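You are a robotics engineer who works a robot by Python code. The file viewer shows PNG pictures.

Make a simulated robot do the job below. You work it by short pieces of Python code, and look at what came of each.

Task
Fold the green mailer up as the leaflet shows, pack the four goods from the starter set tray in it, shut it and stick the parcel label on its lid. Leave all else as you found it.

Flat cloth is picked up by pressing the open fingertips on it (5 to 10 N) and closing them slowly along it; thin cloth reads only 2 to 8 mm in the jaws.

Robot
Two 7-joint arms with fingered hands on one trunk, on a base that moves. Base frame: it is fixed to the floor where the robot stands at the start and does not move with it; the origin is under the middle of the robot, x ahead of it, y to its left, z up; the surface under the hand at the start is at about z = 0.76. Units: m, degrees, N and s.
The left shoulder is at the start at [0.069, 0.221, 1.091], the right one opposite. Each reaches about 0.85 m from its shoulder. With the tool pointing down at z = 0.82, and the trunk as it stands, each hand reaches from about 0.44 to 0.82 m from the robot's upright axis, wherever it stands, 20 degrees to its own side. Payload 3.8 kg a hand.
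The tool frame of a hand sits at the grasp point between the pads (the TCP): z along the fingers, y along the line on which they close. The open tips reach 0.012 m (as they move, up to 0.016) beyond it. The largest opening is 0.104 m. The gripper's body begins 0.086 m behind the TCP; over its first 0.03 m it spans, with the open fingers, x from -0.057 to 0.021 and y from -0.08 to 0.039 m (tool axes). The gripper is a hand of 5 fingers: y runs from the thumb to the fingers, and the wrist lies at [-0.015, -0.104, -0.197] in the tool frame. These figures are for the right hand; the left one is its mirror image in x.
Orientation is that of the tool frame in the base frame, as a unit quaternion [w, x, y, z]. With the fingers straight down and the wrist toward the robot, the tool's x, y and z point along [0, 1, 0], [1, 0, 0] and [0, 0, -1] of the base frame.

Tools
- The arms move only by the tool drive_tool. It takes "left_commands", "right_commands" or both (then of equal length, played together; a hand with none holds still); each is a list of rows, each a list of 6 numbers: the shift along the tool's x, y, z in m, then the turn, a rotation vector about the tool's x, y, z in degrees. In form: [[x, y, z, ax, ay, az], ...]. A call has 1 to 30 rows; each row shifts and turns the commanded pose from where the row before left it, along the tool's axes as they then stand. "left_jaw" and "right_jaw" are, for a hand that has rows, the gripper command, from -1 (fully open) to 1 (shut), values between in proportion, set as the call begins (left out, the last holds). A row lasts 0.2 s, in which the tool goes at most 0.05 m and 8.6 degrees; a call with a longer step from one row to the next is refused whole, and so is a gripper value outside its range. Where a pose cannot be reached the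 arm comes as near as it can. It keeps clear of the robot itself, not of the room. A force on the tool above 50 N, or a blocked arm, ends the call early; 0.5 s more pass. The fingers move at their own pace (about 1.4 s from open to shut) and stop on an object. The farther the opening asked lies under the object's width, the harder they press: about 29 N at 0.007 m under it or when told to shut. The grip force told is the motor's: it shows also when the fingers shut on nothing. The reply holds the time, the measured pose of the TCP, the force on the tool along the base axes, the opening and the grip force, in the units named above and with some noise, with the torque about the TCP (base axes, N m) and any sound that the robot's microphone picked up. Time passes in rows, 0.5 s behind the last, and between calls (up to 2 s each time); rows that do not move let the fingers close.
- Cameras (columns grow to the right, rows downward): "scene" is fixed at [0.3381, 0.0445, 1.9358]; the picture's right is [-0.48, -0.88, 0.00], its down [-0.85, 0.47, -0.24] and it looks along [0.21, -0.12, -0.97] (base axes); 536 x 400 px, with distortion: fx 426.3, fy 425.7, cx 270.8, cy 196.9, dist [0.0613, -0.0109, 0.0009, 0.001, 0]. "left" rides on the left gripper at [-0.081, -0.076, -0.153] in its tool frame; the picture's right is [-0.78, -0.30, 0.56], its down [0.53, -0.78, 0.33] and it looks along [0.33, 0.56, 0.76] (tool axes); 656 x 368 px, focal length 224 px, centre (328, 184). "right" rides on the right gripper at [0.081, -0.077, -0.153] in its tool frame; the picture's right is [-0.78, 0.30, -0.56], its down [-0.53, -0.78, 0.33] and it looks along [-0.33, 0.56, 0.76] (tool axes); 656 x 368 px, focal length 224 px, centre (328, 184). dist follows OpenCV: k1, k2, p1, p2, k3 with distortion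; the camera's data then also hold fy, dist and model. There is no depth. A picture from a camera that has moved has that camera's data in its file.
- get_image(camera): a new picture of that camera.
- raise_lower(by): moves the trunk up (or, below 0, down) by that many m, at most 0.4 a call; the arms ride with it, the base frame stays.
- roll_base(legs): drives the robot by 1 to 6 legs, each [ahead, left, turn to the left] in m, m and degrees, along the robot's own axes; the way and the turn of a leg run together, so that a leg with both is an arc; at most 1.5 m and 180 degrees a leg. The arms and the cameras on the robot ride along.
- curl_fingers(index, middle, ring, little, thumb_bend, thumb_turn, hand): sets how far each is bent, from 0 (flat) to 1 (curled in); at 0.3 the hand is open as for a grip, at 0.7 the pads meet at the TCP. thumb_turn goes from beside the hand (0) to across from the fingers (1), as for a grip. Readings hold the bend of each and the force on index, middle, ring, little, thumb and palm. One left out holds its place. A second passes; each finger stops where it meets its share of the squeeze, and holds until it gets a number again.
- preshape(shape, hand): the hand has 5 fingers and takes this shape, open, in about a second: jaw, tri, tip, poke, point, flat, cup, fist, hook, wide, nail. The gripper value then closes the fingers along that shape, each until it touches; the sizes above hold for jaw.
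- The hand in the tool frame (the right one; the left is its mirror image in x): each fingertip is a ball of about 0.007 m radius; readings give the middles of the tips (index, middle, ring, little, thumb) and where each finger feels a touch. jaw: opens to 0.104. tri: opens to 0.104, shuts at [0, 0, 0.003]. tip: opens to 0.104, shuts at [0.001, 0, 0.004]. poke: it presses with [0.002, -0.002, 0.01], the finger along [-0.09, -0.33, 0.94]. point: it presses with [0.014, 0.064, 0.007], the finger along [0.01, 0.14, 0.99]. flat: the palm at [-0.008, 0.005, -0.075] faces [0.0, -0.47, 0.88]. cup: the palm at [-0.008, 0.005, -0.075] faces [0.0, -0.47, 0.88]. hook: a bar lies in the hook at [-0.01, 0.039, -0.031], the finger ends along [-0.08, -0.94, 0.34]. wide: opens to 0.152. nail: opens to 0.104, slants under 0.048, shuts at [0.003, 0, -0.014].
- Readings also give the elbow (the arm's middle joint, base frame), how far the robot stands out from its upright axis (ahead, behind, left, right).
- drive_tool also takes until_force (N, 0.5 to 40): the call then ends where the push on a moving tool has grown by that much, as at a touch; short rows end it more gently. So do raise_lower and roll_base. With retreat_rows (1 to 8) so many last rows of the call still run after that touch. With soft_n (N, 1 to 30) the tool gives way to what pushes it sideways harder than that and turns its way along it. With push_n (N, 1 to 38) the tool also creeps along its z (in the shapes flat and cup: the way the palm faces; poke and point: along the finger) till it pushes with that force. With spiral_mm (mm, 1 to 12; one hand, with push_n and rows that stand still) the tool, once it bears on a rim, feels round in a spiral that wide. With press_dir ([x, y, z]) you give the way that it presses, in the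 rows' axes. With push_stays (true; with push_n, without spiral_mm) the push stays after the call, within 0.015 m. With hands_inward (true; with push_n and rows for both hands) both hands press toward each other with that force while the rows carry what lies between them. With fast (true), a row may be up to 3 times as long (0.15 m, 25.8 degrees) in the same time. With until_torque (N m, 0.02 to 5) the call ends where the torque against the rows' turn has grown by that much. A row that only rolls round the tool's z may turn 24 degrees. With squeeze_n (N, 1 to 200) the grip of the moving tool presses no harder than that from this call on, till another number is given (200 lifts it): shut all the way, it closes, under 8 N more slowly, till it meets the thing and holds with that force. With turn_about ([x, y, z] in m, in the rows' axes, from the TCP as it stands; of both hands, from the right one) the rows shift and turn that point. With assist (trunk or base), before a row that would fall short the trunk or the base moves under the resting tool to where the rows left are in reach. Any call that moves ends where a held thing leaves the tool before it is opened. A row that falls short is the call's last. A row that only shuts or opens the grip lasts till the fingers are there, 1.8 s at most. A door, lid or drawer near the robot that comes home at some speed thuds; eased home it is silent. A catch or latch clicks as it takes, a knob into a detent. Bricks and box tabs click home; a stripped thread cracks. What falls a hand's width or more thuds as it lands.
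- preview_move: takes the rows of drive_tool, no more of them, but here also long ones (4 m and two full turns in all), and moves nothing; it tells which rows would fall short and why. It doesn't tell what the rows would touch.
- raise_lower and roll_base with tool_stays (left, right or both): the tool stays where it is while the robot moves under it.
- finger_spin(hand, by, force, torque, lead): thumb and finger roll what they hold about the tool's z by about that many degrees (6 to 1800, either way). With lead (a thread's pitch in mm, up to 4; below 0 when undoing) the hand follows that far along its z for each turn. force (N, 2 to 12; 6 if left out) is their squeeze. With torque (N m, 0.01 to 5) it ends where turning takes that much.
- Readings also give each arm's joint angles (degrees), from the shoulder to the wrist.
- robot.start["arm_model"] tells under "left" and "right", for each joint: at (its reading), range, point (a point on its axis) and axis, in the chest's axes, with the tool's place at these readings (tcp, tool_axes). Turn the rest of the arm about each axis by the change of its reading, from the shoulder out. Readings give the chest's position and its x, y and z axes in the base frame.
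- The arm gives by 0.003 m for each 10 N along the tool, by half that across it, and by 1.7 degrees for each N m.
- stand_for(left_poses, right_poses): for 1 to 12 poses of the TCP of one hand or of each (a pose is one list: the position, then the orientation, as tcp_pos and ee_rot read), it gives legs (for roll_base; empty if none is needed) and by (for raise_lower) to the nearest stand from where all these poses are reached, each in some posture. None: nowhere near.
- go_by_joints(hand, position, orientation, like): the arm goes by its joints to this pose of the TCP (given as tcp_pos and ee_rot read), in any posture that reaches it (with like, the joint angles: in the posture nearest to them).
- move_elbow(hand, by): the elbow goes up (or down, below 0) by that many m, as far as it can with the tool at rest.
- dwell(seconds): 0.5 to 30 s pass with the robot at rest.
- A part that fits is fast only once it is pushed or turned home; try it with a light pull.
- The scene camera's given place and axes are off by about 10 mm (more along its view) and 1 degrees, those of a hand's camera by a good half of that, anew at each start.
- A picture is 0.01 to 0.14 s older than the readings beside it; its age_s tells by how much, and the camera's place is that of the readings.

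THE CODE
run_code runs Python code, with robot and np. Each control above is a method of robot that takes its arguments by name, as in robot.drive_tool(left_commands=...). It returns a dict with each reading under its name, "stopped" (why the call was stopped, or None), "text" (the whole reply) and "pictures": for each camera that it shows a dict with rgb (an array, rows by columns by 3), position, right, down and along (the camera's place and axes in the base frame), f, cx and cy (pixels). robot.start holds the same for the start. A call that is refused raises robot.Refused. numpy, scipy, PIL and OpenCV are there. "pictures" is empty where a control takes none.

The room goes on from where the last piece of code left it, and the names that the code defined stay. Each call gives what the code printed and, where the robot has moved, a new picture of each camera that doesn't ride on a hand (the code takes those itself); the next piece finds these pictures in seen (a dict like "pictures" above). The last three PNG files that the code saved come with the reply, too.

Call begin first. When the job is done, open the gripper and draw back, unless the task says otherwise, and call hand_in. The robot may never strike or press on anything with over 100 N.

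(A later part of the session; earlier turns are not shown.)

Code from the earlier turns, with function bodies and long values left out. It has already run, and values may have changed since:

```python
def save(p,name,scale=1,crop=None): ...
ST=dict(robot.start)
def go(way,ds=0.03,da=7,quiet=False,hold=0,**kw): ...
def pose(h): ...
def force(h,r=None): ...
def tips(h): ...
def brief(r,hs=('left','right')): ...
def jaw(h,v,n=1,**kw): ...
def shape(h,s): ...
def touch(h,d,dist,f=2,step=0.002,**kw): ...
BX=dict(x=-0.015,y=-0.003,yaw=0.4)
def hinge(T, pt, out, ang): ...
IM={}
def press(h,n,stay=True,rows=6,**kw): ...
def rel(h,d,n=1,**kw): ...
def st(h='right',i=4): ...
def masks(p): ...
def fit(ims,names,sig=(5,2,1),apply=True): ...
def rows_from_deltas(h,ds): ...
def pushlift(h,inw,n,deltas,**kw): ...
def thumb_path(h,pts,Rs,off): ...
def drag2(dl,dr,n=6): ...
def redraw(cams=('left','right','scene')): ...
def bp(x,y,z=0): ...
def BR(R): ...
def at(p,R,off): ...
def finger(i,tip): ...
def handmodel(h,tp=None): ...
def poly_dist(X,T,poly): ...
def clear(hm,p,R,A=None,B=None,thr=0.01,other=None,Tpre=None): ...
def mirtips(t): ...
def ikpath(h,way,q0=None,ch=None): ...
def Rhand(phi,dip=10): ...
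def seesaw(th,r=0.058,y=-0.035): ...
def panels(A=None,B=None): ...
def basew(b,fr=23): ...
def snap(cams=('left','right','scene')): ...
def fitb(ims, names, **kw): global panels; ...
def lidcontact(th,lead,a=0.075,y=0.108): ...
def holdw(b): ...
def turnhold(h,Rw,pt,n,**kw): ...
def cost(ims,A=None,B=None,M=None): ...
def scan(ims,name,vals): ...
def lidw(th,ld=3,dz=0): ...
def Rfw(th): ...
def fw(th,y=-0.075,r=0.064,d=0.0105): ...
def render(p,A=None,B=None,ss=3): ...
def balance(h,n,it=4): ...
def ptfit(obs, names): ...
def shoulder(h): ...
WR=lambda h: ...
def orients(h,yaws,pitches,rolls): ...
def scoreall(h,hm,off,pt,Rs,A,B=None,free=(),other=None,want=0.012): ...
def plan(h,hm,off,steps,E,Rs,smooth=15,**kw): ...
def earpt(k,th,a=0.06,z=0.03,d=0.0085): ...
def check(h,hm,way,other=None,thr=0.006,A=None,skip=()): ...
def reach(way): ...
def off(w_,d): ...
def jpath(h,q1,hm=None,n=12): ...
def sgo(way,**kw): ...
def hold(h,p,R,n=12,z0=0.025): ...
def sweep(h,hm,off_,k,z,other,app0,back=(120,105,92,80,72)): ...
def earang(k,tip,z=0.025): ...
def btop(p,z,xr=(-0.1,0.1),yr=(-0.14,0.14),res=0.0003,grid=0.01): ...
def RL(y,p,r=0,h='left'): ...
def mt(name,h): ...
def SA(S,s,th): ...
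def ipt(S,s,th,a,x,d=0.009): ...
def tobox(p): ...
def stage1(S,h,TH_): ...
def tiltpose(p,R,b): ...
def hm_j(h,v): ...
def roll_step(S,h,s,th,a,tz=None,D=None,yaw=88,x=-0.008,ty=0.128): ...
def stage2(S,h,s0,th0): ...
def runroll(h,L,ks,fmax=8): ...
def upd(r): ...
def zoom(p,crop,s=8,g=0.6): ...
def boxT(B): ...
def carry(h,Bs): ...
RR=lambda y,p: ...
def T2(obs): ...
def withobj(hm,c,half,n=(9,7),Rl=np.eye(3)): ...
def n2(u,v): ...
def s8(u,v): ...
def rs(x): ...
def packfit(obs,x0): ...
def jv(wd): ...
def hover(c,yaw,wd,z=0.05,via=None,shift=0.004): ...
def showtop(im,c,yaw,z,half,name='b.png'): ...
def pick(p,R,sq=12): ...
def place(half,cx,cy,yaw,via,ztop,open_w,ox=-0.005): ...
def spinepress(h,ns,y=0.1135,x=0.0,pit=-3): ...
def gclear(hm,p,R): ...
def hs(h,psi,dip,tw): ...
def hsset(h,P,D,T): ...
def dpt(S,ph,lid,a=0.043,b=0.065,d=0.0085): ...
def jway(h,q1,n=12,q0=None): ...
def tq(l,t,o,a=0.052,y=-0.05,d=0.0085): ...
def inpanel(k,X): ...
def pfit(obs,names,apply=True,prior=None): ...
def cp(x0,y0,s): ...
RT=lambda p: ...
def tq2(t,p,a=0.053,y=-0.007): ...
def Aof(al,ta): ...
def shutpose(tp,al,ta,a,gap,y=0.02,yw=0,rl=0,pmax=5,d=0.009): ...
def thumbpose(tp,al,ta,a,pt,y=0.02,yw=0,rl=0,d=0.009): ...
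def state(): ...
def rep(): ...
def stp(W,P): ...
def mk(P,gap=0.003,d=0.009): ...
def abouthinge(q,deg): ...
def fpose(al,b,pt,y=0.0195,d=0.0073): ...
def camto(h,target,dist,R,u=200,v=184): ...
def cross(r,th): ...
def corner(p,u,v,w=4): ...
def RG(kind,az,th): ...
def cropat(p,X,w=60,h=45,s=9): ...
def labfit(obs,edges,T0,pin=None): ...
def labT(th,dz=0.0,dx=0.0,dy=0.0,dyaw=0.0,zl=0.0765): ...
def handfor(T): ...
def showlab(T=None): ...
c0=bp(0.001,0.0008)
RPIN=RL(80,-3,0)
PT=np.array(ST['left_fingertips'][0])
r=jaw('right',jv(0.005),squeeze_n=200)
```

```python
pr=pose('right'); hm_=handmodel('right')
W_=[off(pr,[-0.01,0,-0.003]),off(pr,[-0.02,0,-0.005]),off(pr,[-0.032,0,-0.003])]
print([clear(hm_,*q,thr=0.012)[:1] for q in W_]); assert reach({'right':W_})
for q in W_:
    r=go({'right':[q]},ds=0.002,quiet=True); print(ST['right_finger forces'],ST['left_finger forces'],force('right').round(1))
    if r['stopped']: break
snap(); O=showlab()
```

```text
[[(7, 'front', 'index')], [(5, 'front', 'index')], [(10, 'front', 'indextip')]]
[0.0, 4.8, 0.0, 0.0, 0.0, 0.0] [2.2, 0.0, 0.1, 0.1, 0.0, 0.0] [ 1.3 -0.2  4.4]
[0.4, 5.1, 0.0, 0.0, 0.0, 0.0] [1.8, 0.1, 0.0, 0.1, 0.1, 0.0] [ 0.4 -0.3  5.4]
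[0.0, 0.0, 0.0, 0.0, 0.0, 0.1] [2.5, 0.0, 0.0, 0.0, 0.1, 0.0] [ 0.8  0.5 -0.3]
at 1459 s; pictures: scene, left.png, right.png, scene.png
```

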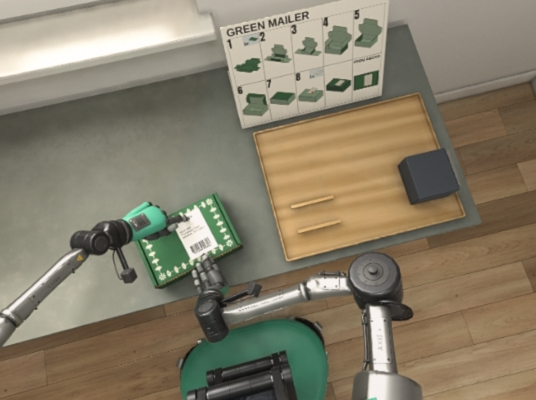

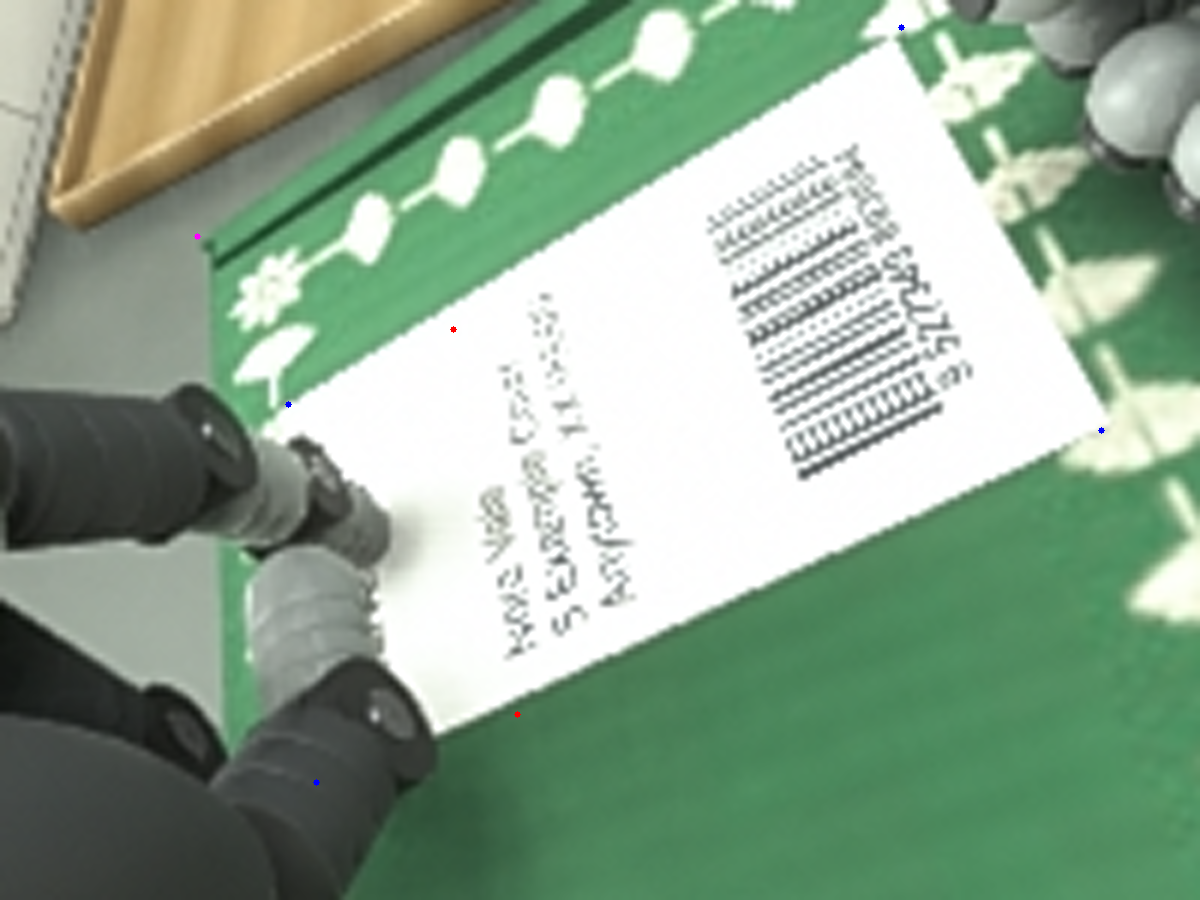

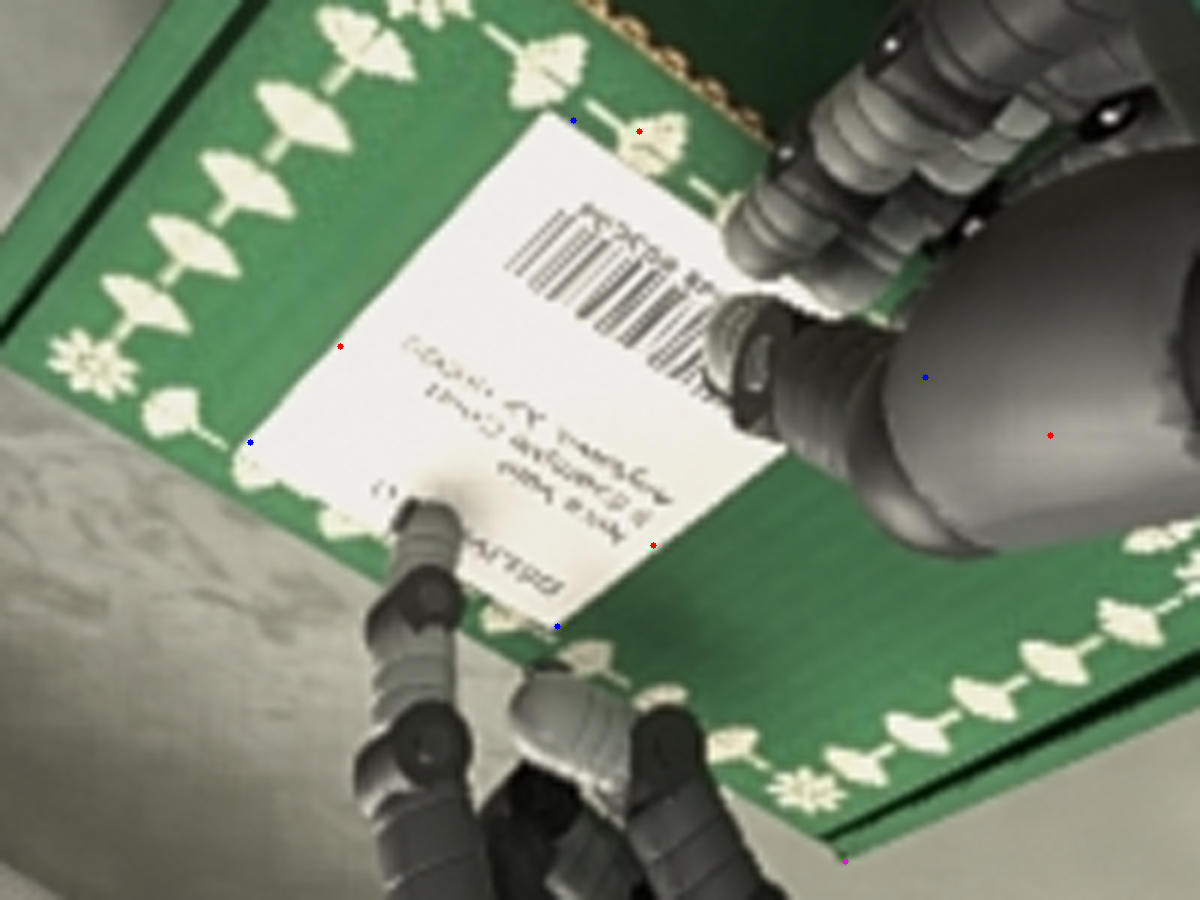

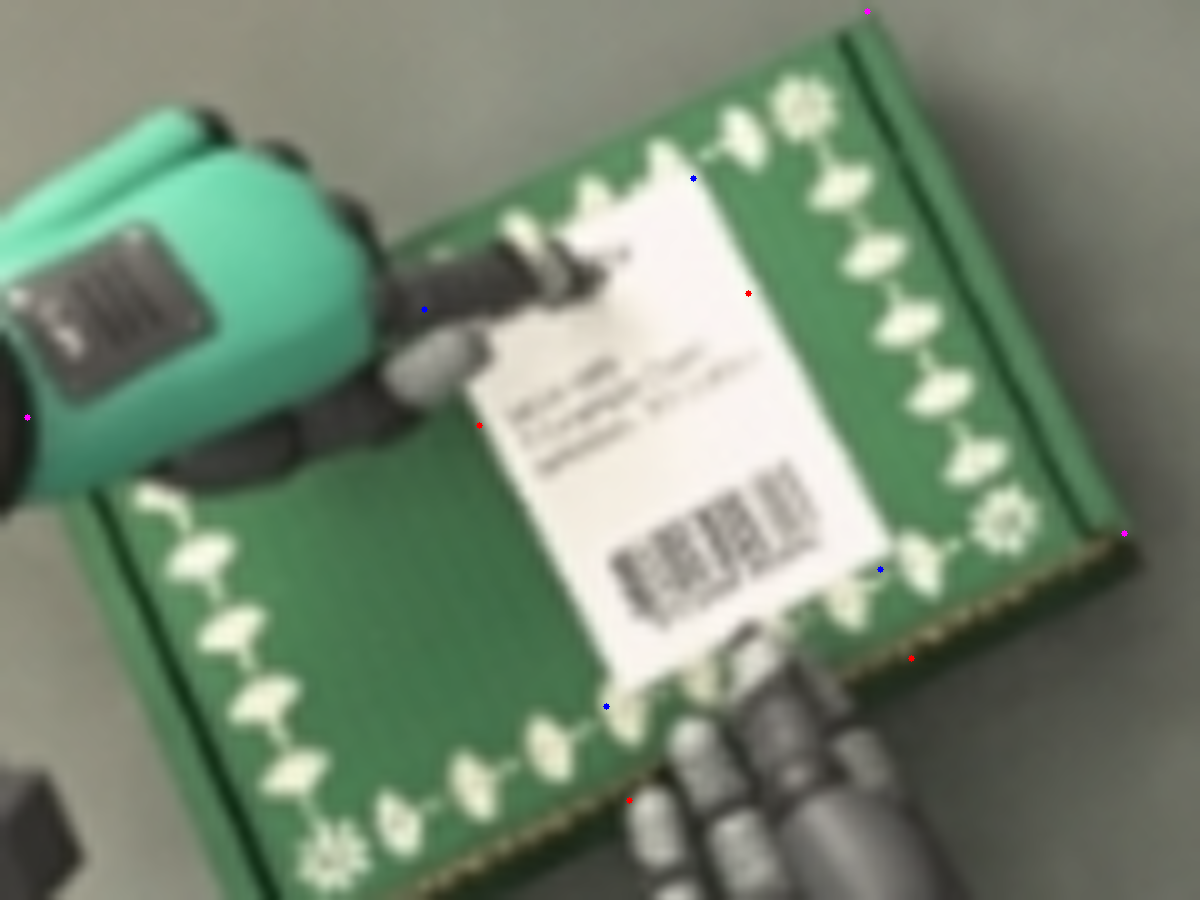

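```python
pr=pose('right')
r=sgo({'right':[off(pr,[-0.015,0,0.02]),off(pr,[-0.03,-0.10,0.08])]},ds=0.015)
r=press('left',6,stay=False,rows=6); print(ST['left_finger forces'],tobox(tips('left')[0]).round(4))
PT=np.array(ST['left_fingertips'][0]); PT=np.array([-0.0143,0.0652,-0.0013])
RP_=RL(80,0,0)
def dab(x,y,n=6):
    sgo({'left':[at(bp(x,y,0.094),RP_,PT)]},ds=0.015,quiet=True)
    r=touch('left',[0,0,-1],0.02,1.5,0.002)
    r=press('left',n,stay=False,rows=6); print((x,y),ST['left_finger forces'],force('left').round(1),tobox(tips('left')[0]).round(4))
    rel('left',[0,0,0.013],3)
rel('left',[0,0,0.012],3)
for x,y in [(0.02,-0.022),(0,-0.022),(-0.02,-0.023),(-0.043,-0.024)]: dab(x,y)
snap(); O=showlab(labT(0))
```

```text
right p [-0.1535 -0.2491  0.1811] F [ 0.4  0.4 -0.3] w 0.0049 g 0.1 ff [0.1, 0.0, 0.1, 0.0, 0.1, 0.0] j [76, 50, -96, 134, -143, 80, 75]
[6.1, 0.0, 0.1, 0.1, 0.0, 0.1] [ 0.0443 -0.0207  0.0821]
(0.02, -0.022) [4.5, 0.0, 0.1, 0.0, 0.0, 0.0] [-0.6  0.8  5.2] [ 0.0181 -0.0204  0.0819]
(0, -0.022) [4.6, 0.0, 0.0, 0.0, 0.0, 0.1] [-0.3  2.3  5.4] [-0.0018 -0.0206  0.0809]
(-0.02, -0.023) [5.5, 0.0, 0.0, 0.0, 0.0, 0.1] [-0.7  1.2  5.7] [-0.0186 -0.0197  0.0801]
(-0.043, -0.024) [5.3, 0.0, 0.0, 0.0, 0.0, 0.0] [0.4 0.9 4.6] [-0.0409 -0.0226  0.0792]
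at 1487 s; pictures: scene, left.png, right.png, scene.png
```

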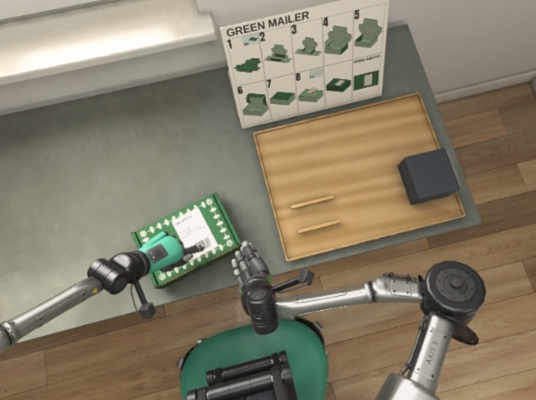

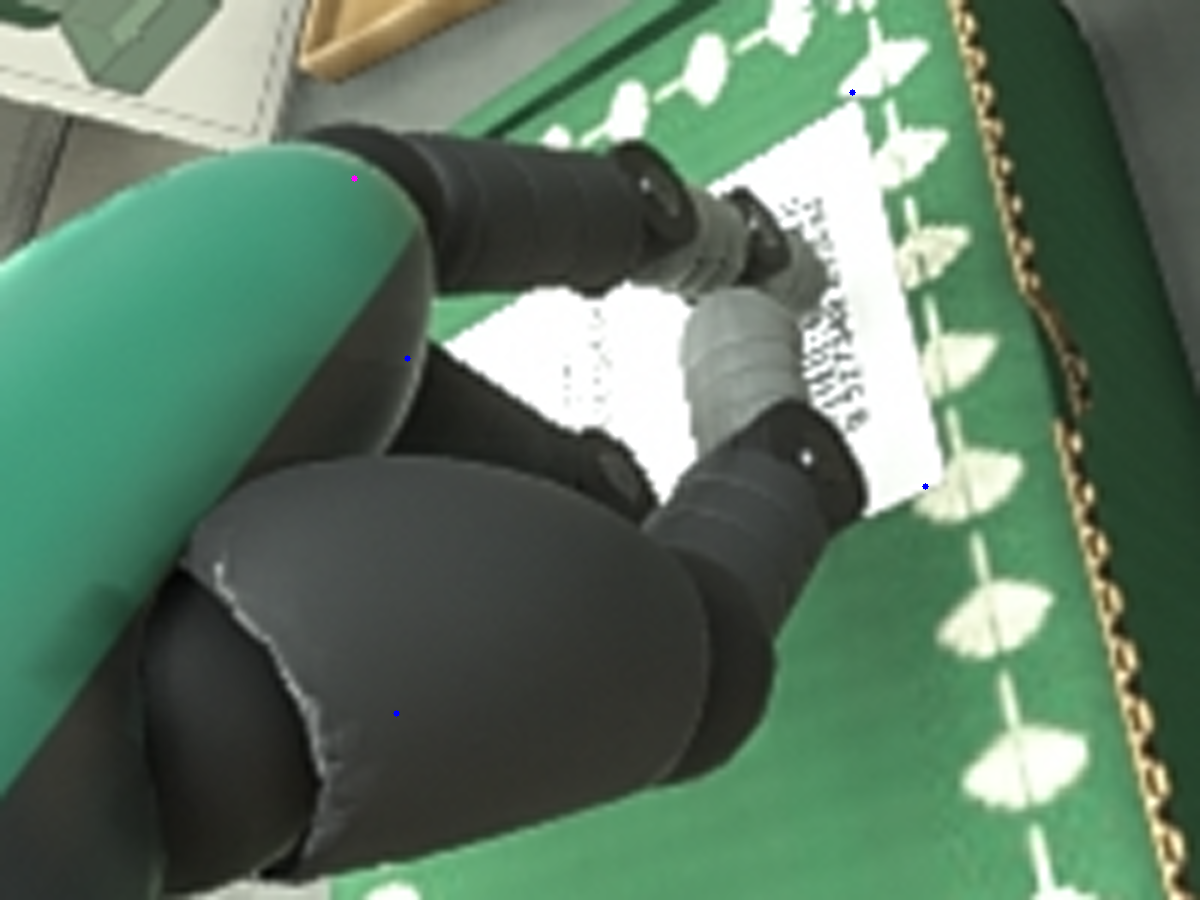

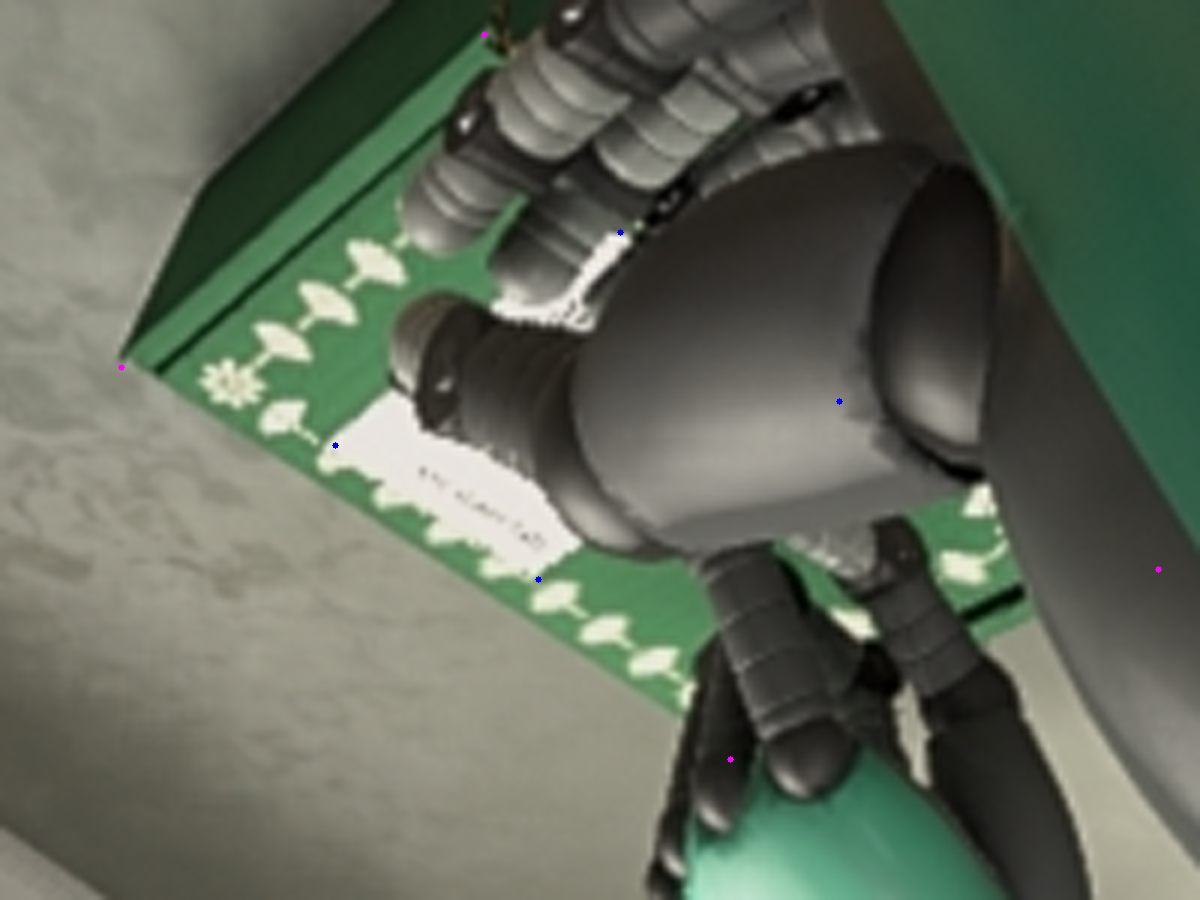

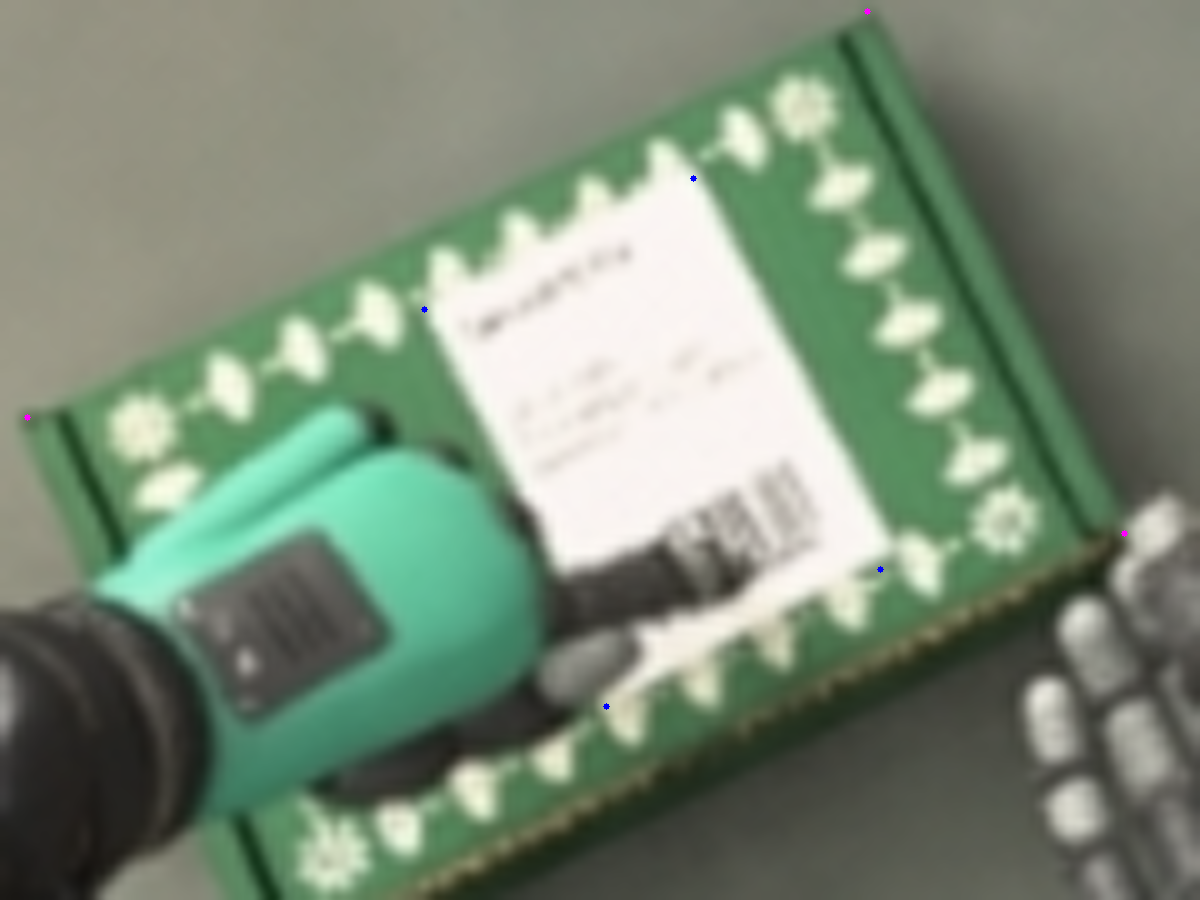

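```python
def lp(u,v): return (round(0.002+u-v*0.035,4),round(-0.0222+v+u*0.035,4))
for u in (-0.046,-0.023,0,0.023,0.046): dab(*lp(u,0.026),n=7)
for u in (0.046,0.023,0,-0.023,-0.046): dab(*lp(u,-0.026),n=7)
dab(*lp(0,0),n=9)
```

```text
(-0.0449, 0.0022) [5.6, 0.0, 0.0, 0.1, 0.1, 0.0] [-0.   0.9  4.9] [-0.0454  0.0038  0.0803]
(-0.0219, 0.003) [6.6, 0.0, 0.0, 0.1, 0.0, 0.0] [-0.6  2.8  6.4] [-0.0218  0.0058  0.0794]
(0.0011, 0.0038) [6.8, 0.0, 0.1, 0.1, 0.0, 0.0] [-0.6  1.4  6.2] [0.0015 0.007  0.0817]
(0.0241, 0.0046) [5.9, 0.0, 0.0, 0.0, 0.1, 0.0] [-0.1  1.2  5.8] [0.0259 0.0061 0.0811]
(0.0471, 0.0054) [5.9, 0.1, 0.1, 0.0, 0.1, 0.1] [-0.6  1.7  6.5] [0.0464 0.0085 0.0829]
(0.0489, -0.0466) [7.3, 0.0, 0.0, 0.0, 0.0, 0.1] [-1.4  1.9  6.5] [ 0.0499 -0.0451  0.0824]
(0.0259, -0.0474) [7.1, 0.0, 0.0, 0.0, 0.0, 0.0] [-1.9  2.3  6.3] [ 0.0247 -0.0472  0.0813]
(0.0029, -0.0482) [6.6, 0.0, 0.0, 0.0, 0.0, 0.0] [-0.8  2.5  7.3] [ 0.0031 -0.0473  0.0817]
(-0.0201, -0.049) [6.5, 0.1, 0.0, 0.0, 0.0, 0.0] [-1.   2.4  6. ] [-0.0192 -0.0495  0.0802]
(-0.0431, -0.0498) [6.5, 0.1, 0.0, 0.0, 0.0, 0.0] [-2.2  1.8  7. ] [-0.0424 -0.0491  0.0798]
(0.002, -0.0222) [9.0, 0.0, 0.0, 0.0, 0.1, 0.0] [-2.3  2.2  8.8] [ 0.0014 -0.0181  0.081 ]
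at 1547 s; pictures: scene
```

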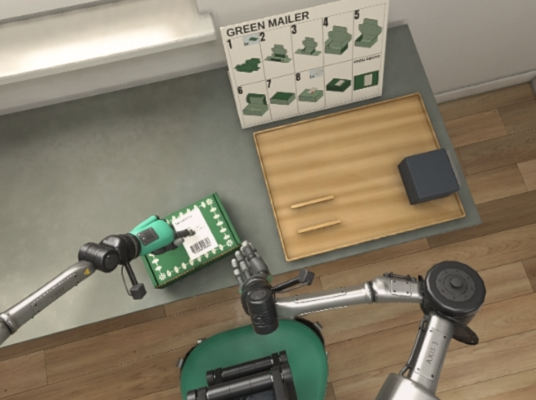

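```python
import inspect
print(brief() if callable(brief) else '')
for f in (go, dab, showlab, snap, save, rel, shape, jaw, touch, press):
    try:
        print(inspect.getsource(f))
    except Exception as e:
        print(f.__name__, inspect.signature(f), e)
```

```text
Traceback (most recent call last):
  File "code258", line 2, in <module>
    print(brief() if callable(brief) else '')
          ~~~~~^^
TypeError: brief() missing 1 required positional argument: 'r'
at 1547 s; pictures: none, as the robot has not moved
```

```python
import inspect
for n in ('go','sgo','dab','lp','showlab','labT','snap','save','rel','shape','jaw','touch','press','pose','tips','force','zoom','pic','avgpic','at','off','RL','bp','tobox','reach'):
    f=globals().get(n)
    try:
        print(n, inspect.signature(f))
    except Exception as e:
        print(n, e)
print(pose('left'), pose('right'))
print(BX)
snap()
print(type(IM), IM.keys())
for k,v in IM.items():
    print(k, type(v), v.keys() if hasattr(v,'keys') else v.shape)
```

```text
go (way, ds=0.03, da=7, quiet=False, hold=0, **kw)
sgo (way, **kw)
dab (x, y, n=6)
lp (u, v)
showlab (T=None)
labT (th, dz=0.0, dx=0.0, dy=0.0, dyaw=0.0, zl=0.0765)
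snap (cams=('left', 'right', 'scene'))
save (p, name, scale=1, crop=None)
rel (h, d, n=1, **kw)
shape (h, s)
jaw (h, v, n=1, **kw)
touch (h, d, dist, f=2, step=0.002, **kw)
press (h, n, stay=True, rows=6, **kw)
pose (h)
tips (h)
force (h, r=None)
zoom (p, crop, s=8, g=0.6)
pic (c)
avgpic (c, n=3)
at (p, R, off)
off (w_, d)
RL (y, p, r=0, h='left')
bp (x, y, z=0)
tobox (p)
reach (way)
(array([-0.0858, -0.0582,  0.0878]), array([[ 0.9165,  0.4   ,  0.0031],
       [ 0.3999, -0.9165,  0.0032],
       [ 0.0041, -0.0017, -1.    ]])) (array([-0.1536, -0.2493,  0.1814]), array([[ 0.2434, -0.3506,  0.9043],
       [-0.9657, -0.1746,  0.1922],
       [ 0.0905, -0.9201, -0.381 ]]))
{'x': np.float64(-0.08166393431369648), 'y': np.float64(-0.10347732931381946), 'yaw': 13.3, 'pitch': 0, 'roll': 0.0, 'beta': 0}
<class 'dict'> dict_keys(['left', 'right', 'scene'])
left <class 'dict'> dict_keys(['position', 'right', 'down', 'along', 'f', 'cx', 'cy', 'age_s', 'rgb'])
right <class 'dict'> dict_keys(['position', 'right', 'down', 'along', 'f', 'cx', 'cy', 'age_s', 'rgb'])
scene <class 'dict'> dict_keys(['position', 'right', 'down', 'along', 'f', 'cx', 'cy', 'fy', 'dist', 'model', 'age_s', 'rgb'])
at 1547 s; pictures: none, as the robot has not moved
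```

```python
from PIL import Image
Image.fromarray(IM['left']['rgb']).resize((1312,736),Image.LANCZOS).save('l.png')
Image.fromarray(IM['right']['rgb']).resize((1312,736),Image.LANCZOS).save('r.png')
Image.fromarray(IM['scene']['rgb']).resize((1340,1000),Image.LANCZOS).save('s.png')
print(tips('left'))
print(PT, RP_)
```

```text
[[-0.0731 -0.1201  0.0882]
 [-0.0796 -0.0476  0.1449]
 [-0.0669 -0.0386  0.1501]
 [-0.0556 -0.0351  0.1552]
 [-0.09   -0.0935  0.1149]]
[-0.0143  0.0652 -0.0013] [[ 0.9184  0.3955  0.    ]
 [ 0.3955 -0.9184  0.    ]
 [ 0.      0.     -1.    ]]
at 1547 s; pictures: l.png, r.png, s.png
```

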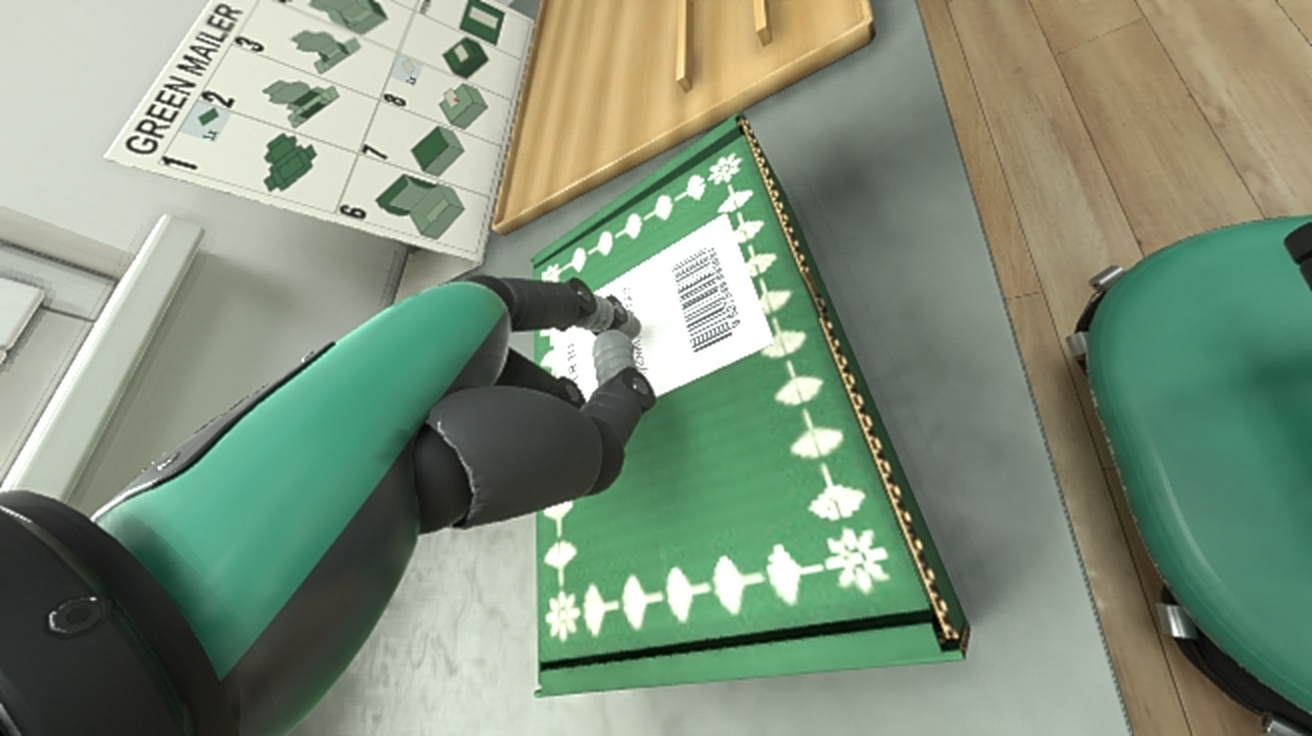

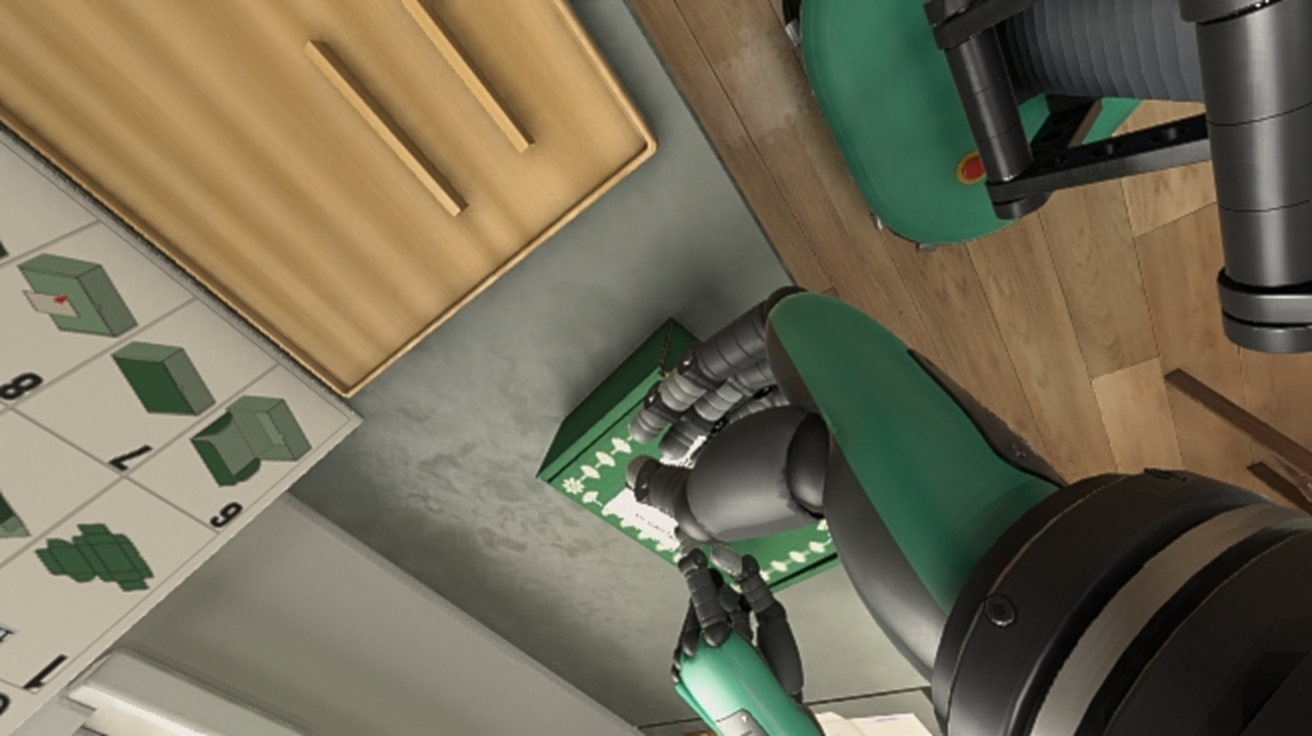

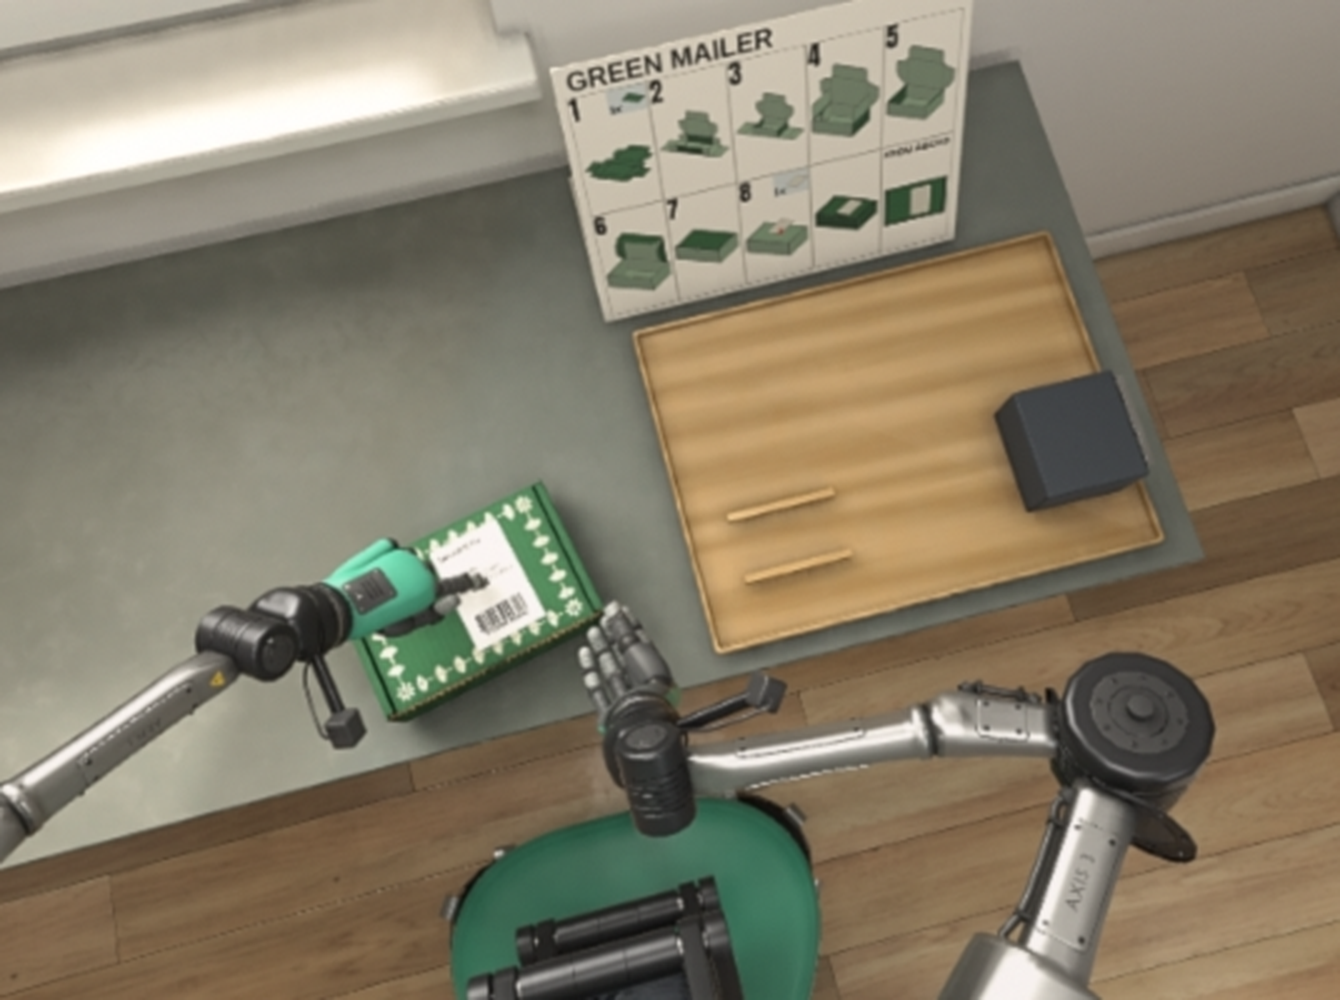

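```python
IM0={k:dict(v) for k,v in IM.items()}
p0,R0=pose('left')
x,y=lp(-0.04,0.0) if True else (0,0)
print('lp',lp(-0.04,0.0),lp(0,0),lp(0.0,0.02))
tgt=bp(x,y,0.088)
print(tgt, at(tgt,RP_,PT))
print(force('left'))
```

```text
lp (-0.038, -0.0236) (0.002, -0.0222) (0.0013, -0.0022)
[-0.1132 -0.1352  0.088 ] (array([-0.1259, -0.0696,  0.0867]), array([[ 0.9184,  0.3955,  0.    ],
       [ 0.3955, -0.9184,  0.    ],
       [ 0.    ,  0.    , -1.    ]]))
[ 0.2657  0.1715 -0.3   ]
at 1547 s; pictures: none, as the robot has not moved
```

```python
r=go({'left':[at(bp(x,y,0.090),RP_,PT)]},ds=0.02,hold=1)
snap(); A=IM['left']['rgb'].copy(); pA=pose('left')
r=touch('left',np.array([0,0,-1.]),0.015,f=2.5,step=0.001)
print(pose('left')[0],force('left'),tips('left')[0])
```

```text
left p [-0.1268 -0.0719  0.0905] F [ 0.4 -0.6  1.1] w 0.0001 g 0.0 ff [0.0, 0.1, 0.1, 0.1, 0.0, 0.0] j [112, 34, -144, 104, -55, 9, 146]
[-0.1268 -0.0706  0.0805] [-0.0471 -0.2186  2.1   ] [-0.1155 -0.1335  0.0807]
at 1551 s; pictures: scene
```

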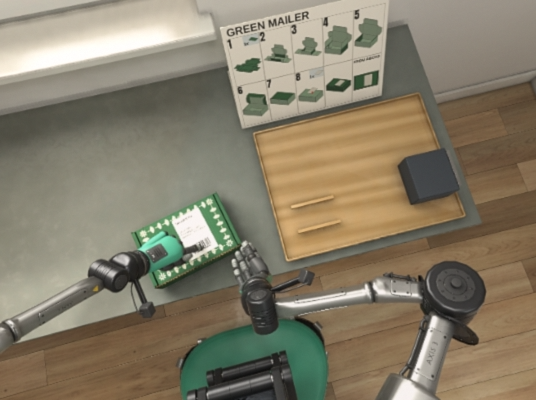

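```python
d=np.array([-np.sin(np.radians(13.3)),np.cos(np.radians(13.3)),0])
r=rel('left',d*0.005,5)
print(pose('left')[0],force('left'),tips('left')[0])
r=rel('left',np.array([0,0,0.01]),3)
r=go({'left':[at(bp(x,y,0.090),RP_,PT)]},ds=0.02,hold=2)
snap(); B=IM['left']['rgb'].copy()
print(pA[0],pose('left')[0])
im=np.concatenate([A[40:300,240:520],B[40:300,240:520]],1)
Image.fromarray(im).resize((im.shape[1]*3,im.shape[0]*3),Image.LANCZOS).save('cmp.png')
```

```text
[-0.1279 -0.0654  0.0817] [ 0.1243 -0.4843  1.1   ] [-0.1166 -0.1283  0.0818]
left p [-0.1254 -0.0695  0.0879] F [ 0.5 -0.2  0.2] w 0.0001 g 0.1 ff [0.0, 0.0, 0.0, 0.0, 0.0, 0.1] j [112, 34, -143, 103, -54, 10, 145]
[-0.1268 -0.0719  0.0905] [-0.1254 -0.0695  0.0879]
at 1554 s; pictures: scene, cmp.png
```

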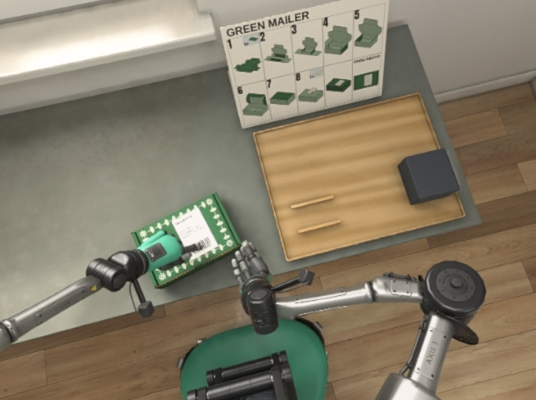

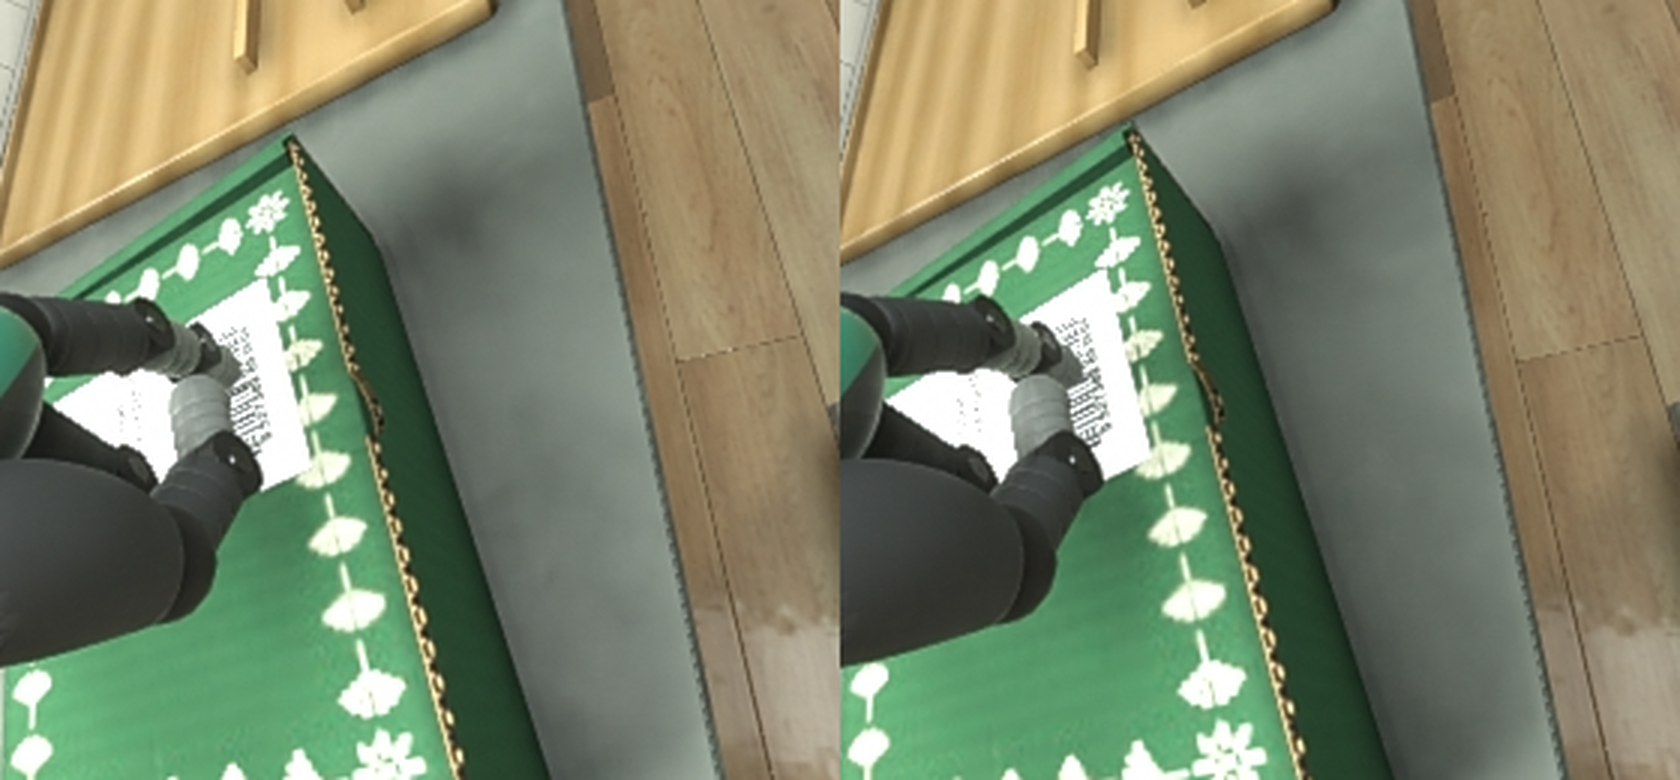

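```python
r=touch('left',np.array([0,0,-1.]),0.015,f=2.5,step=0.001)
r=press('left',4,stay=False,rows=6)
print(pose('left')[0],force('left'),tips('left')[0])
r=rel('left',d*0.005,6,push_n=4)
print(pose('left')[0],force('left'),tips('left')[0], r['stopped'] if r else None)
r=rel('left',np.array([0,0,0.012]),3)
r=go({'left':[at(bp(x,y,0.090),RP_,PT)]},ds=0.02,hold=2)
snap(); C=IM['left']['rgb'].copy()
im=np.concatenate([B[40:300,240:520],C[40:300,240:520]],1)
Image.fromarray(im).resize((im.shape[1]*3,im.shape[0]*3),Image.LANCZOS).save('cmp.png')
```

```text
[-0.1256 -0.0719  0.0791] [ 0.3207 -0.8469  3.8   ] [-0.1141 -0.1338  0.0794]
[-0.1271 -0.0669  0.0792] [ 0.2592 -2.6178  3.6   ] [-0.1148 -0.1312  0.0799] None
left p [-0.126  -0.0683  0.09  ] F [-0.7  1.   0.2] w 0.0001 g 0.0 ff [0.0, 0.0, 0.0, 0.0, 0.0, 0.1] j [112, 34, -144, 104, -53, 10, 145]
at 1561 s; pictures: scene, cmp.png
```

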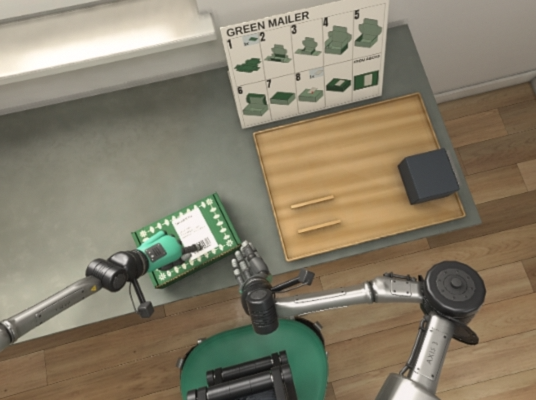

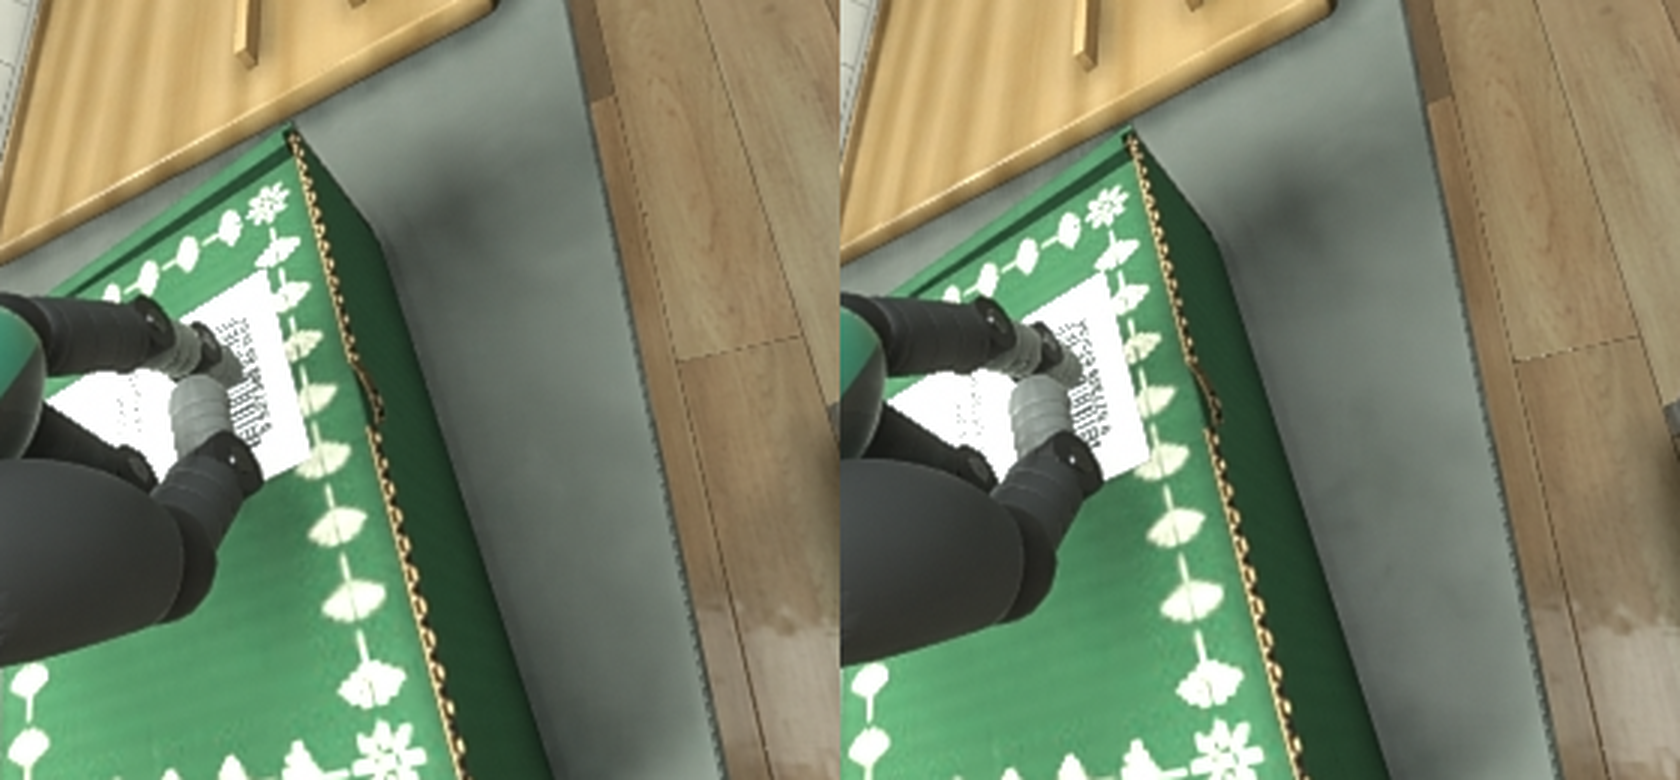

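```python
p,R=pose('left')
r=go({'left':[(p+np.array([0,0,0.05]),RP_),(np.array([-0.06,0.03,0.16]),RP_)]},ds=0.025,hold=2)
snap()
Image.fromarray(IM['left']['rgb']).resize((1312,736),Image.LANCZOS).save('l.png')
s=IM['scene']['rgb'][175:305,110:270]
Image.fromarray(s).resize((s.shape[1]*7,s.shape[0]*7),Image.LANCZOS).save('s.png')
```

```text
left p [-0.0603  0.0289  0.1614] F [-0.1  0.4 -0.7] w 0.0001 g 0.0 ff [0.0, 0.1, 0.0, 0.0, 0.1, 0.0] j [109, 52, -126, 92, -50, 37, 129]
at 1563 s; pictures: scene, l.png, s.png
```

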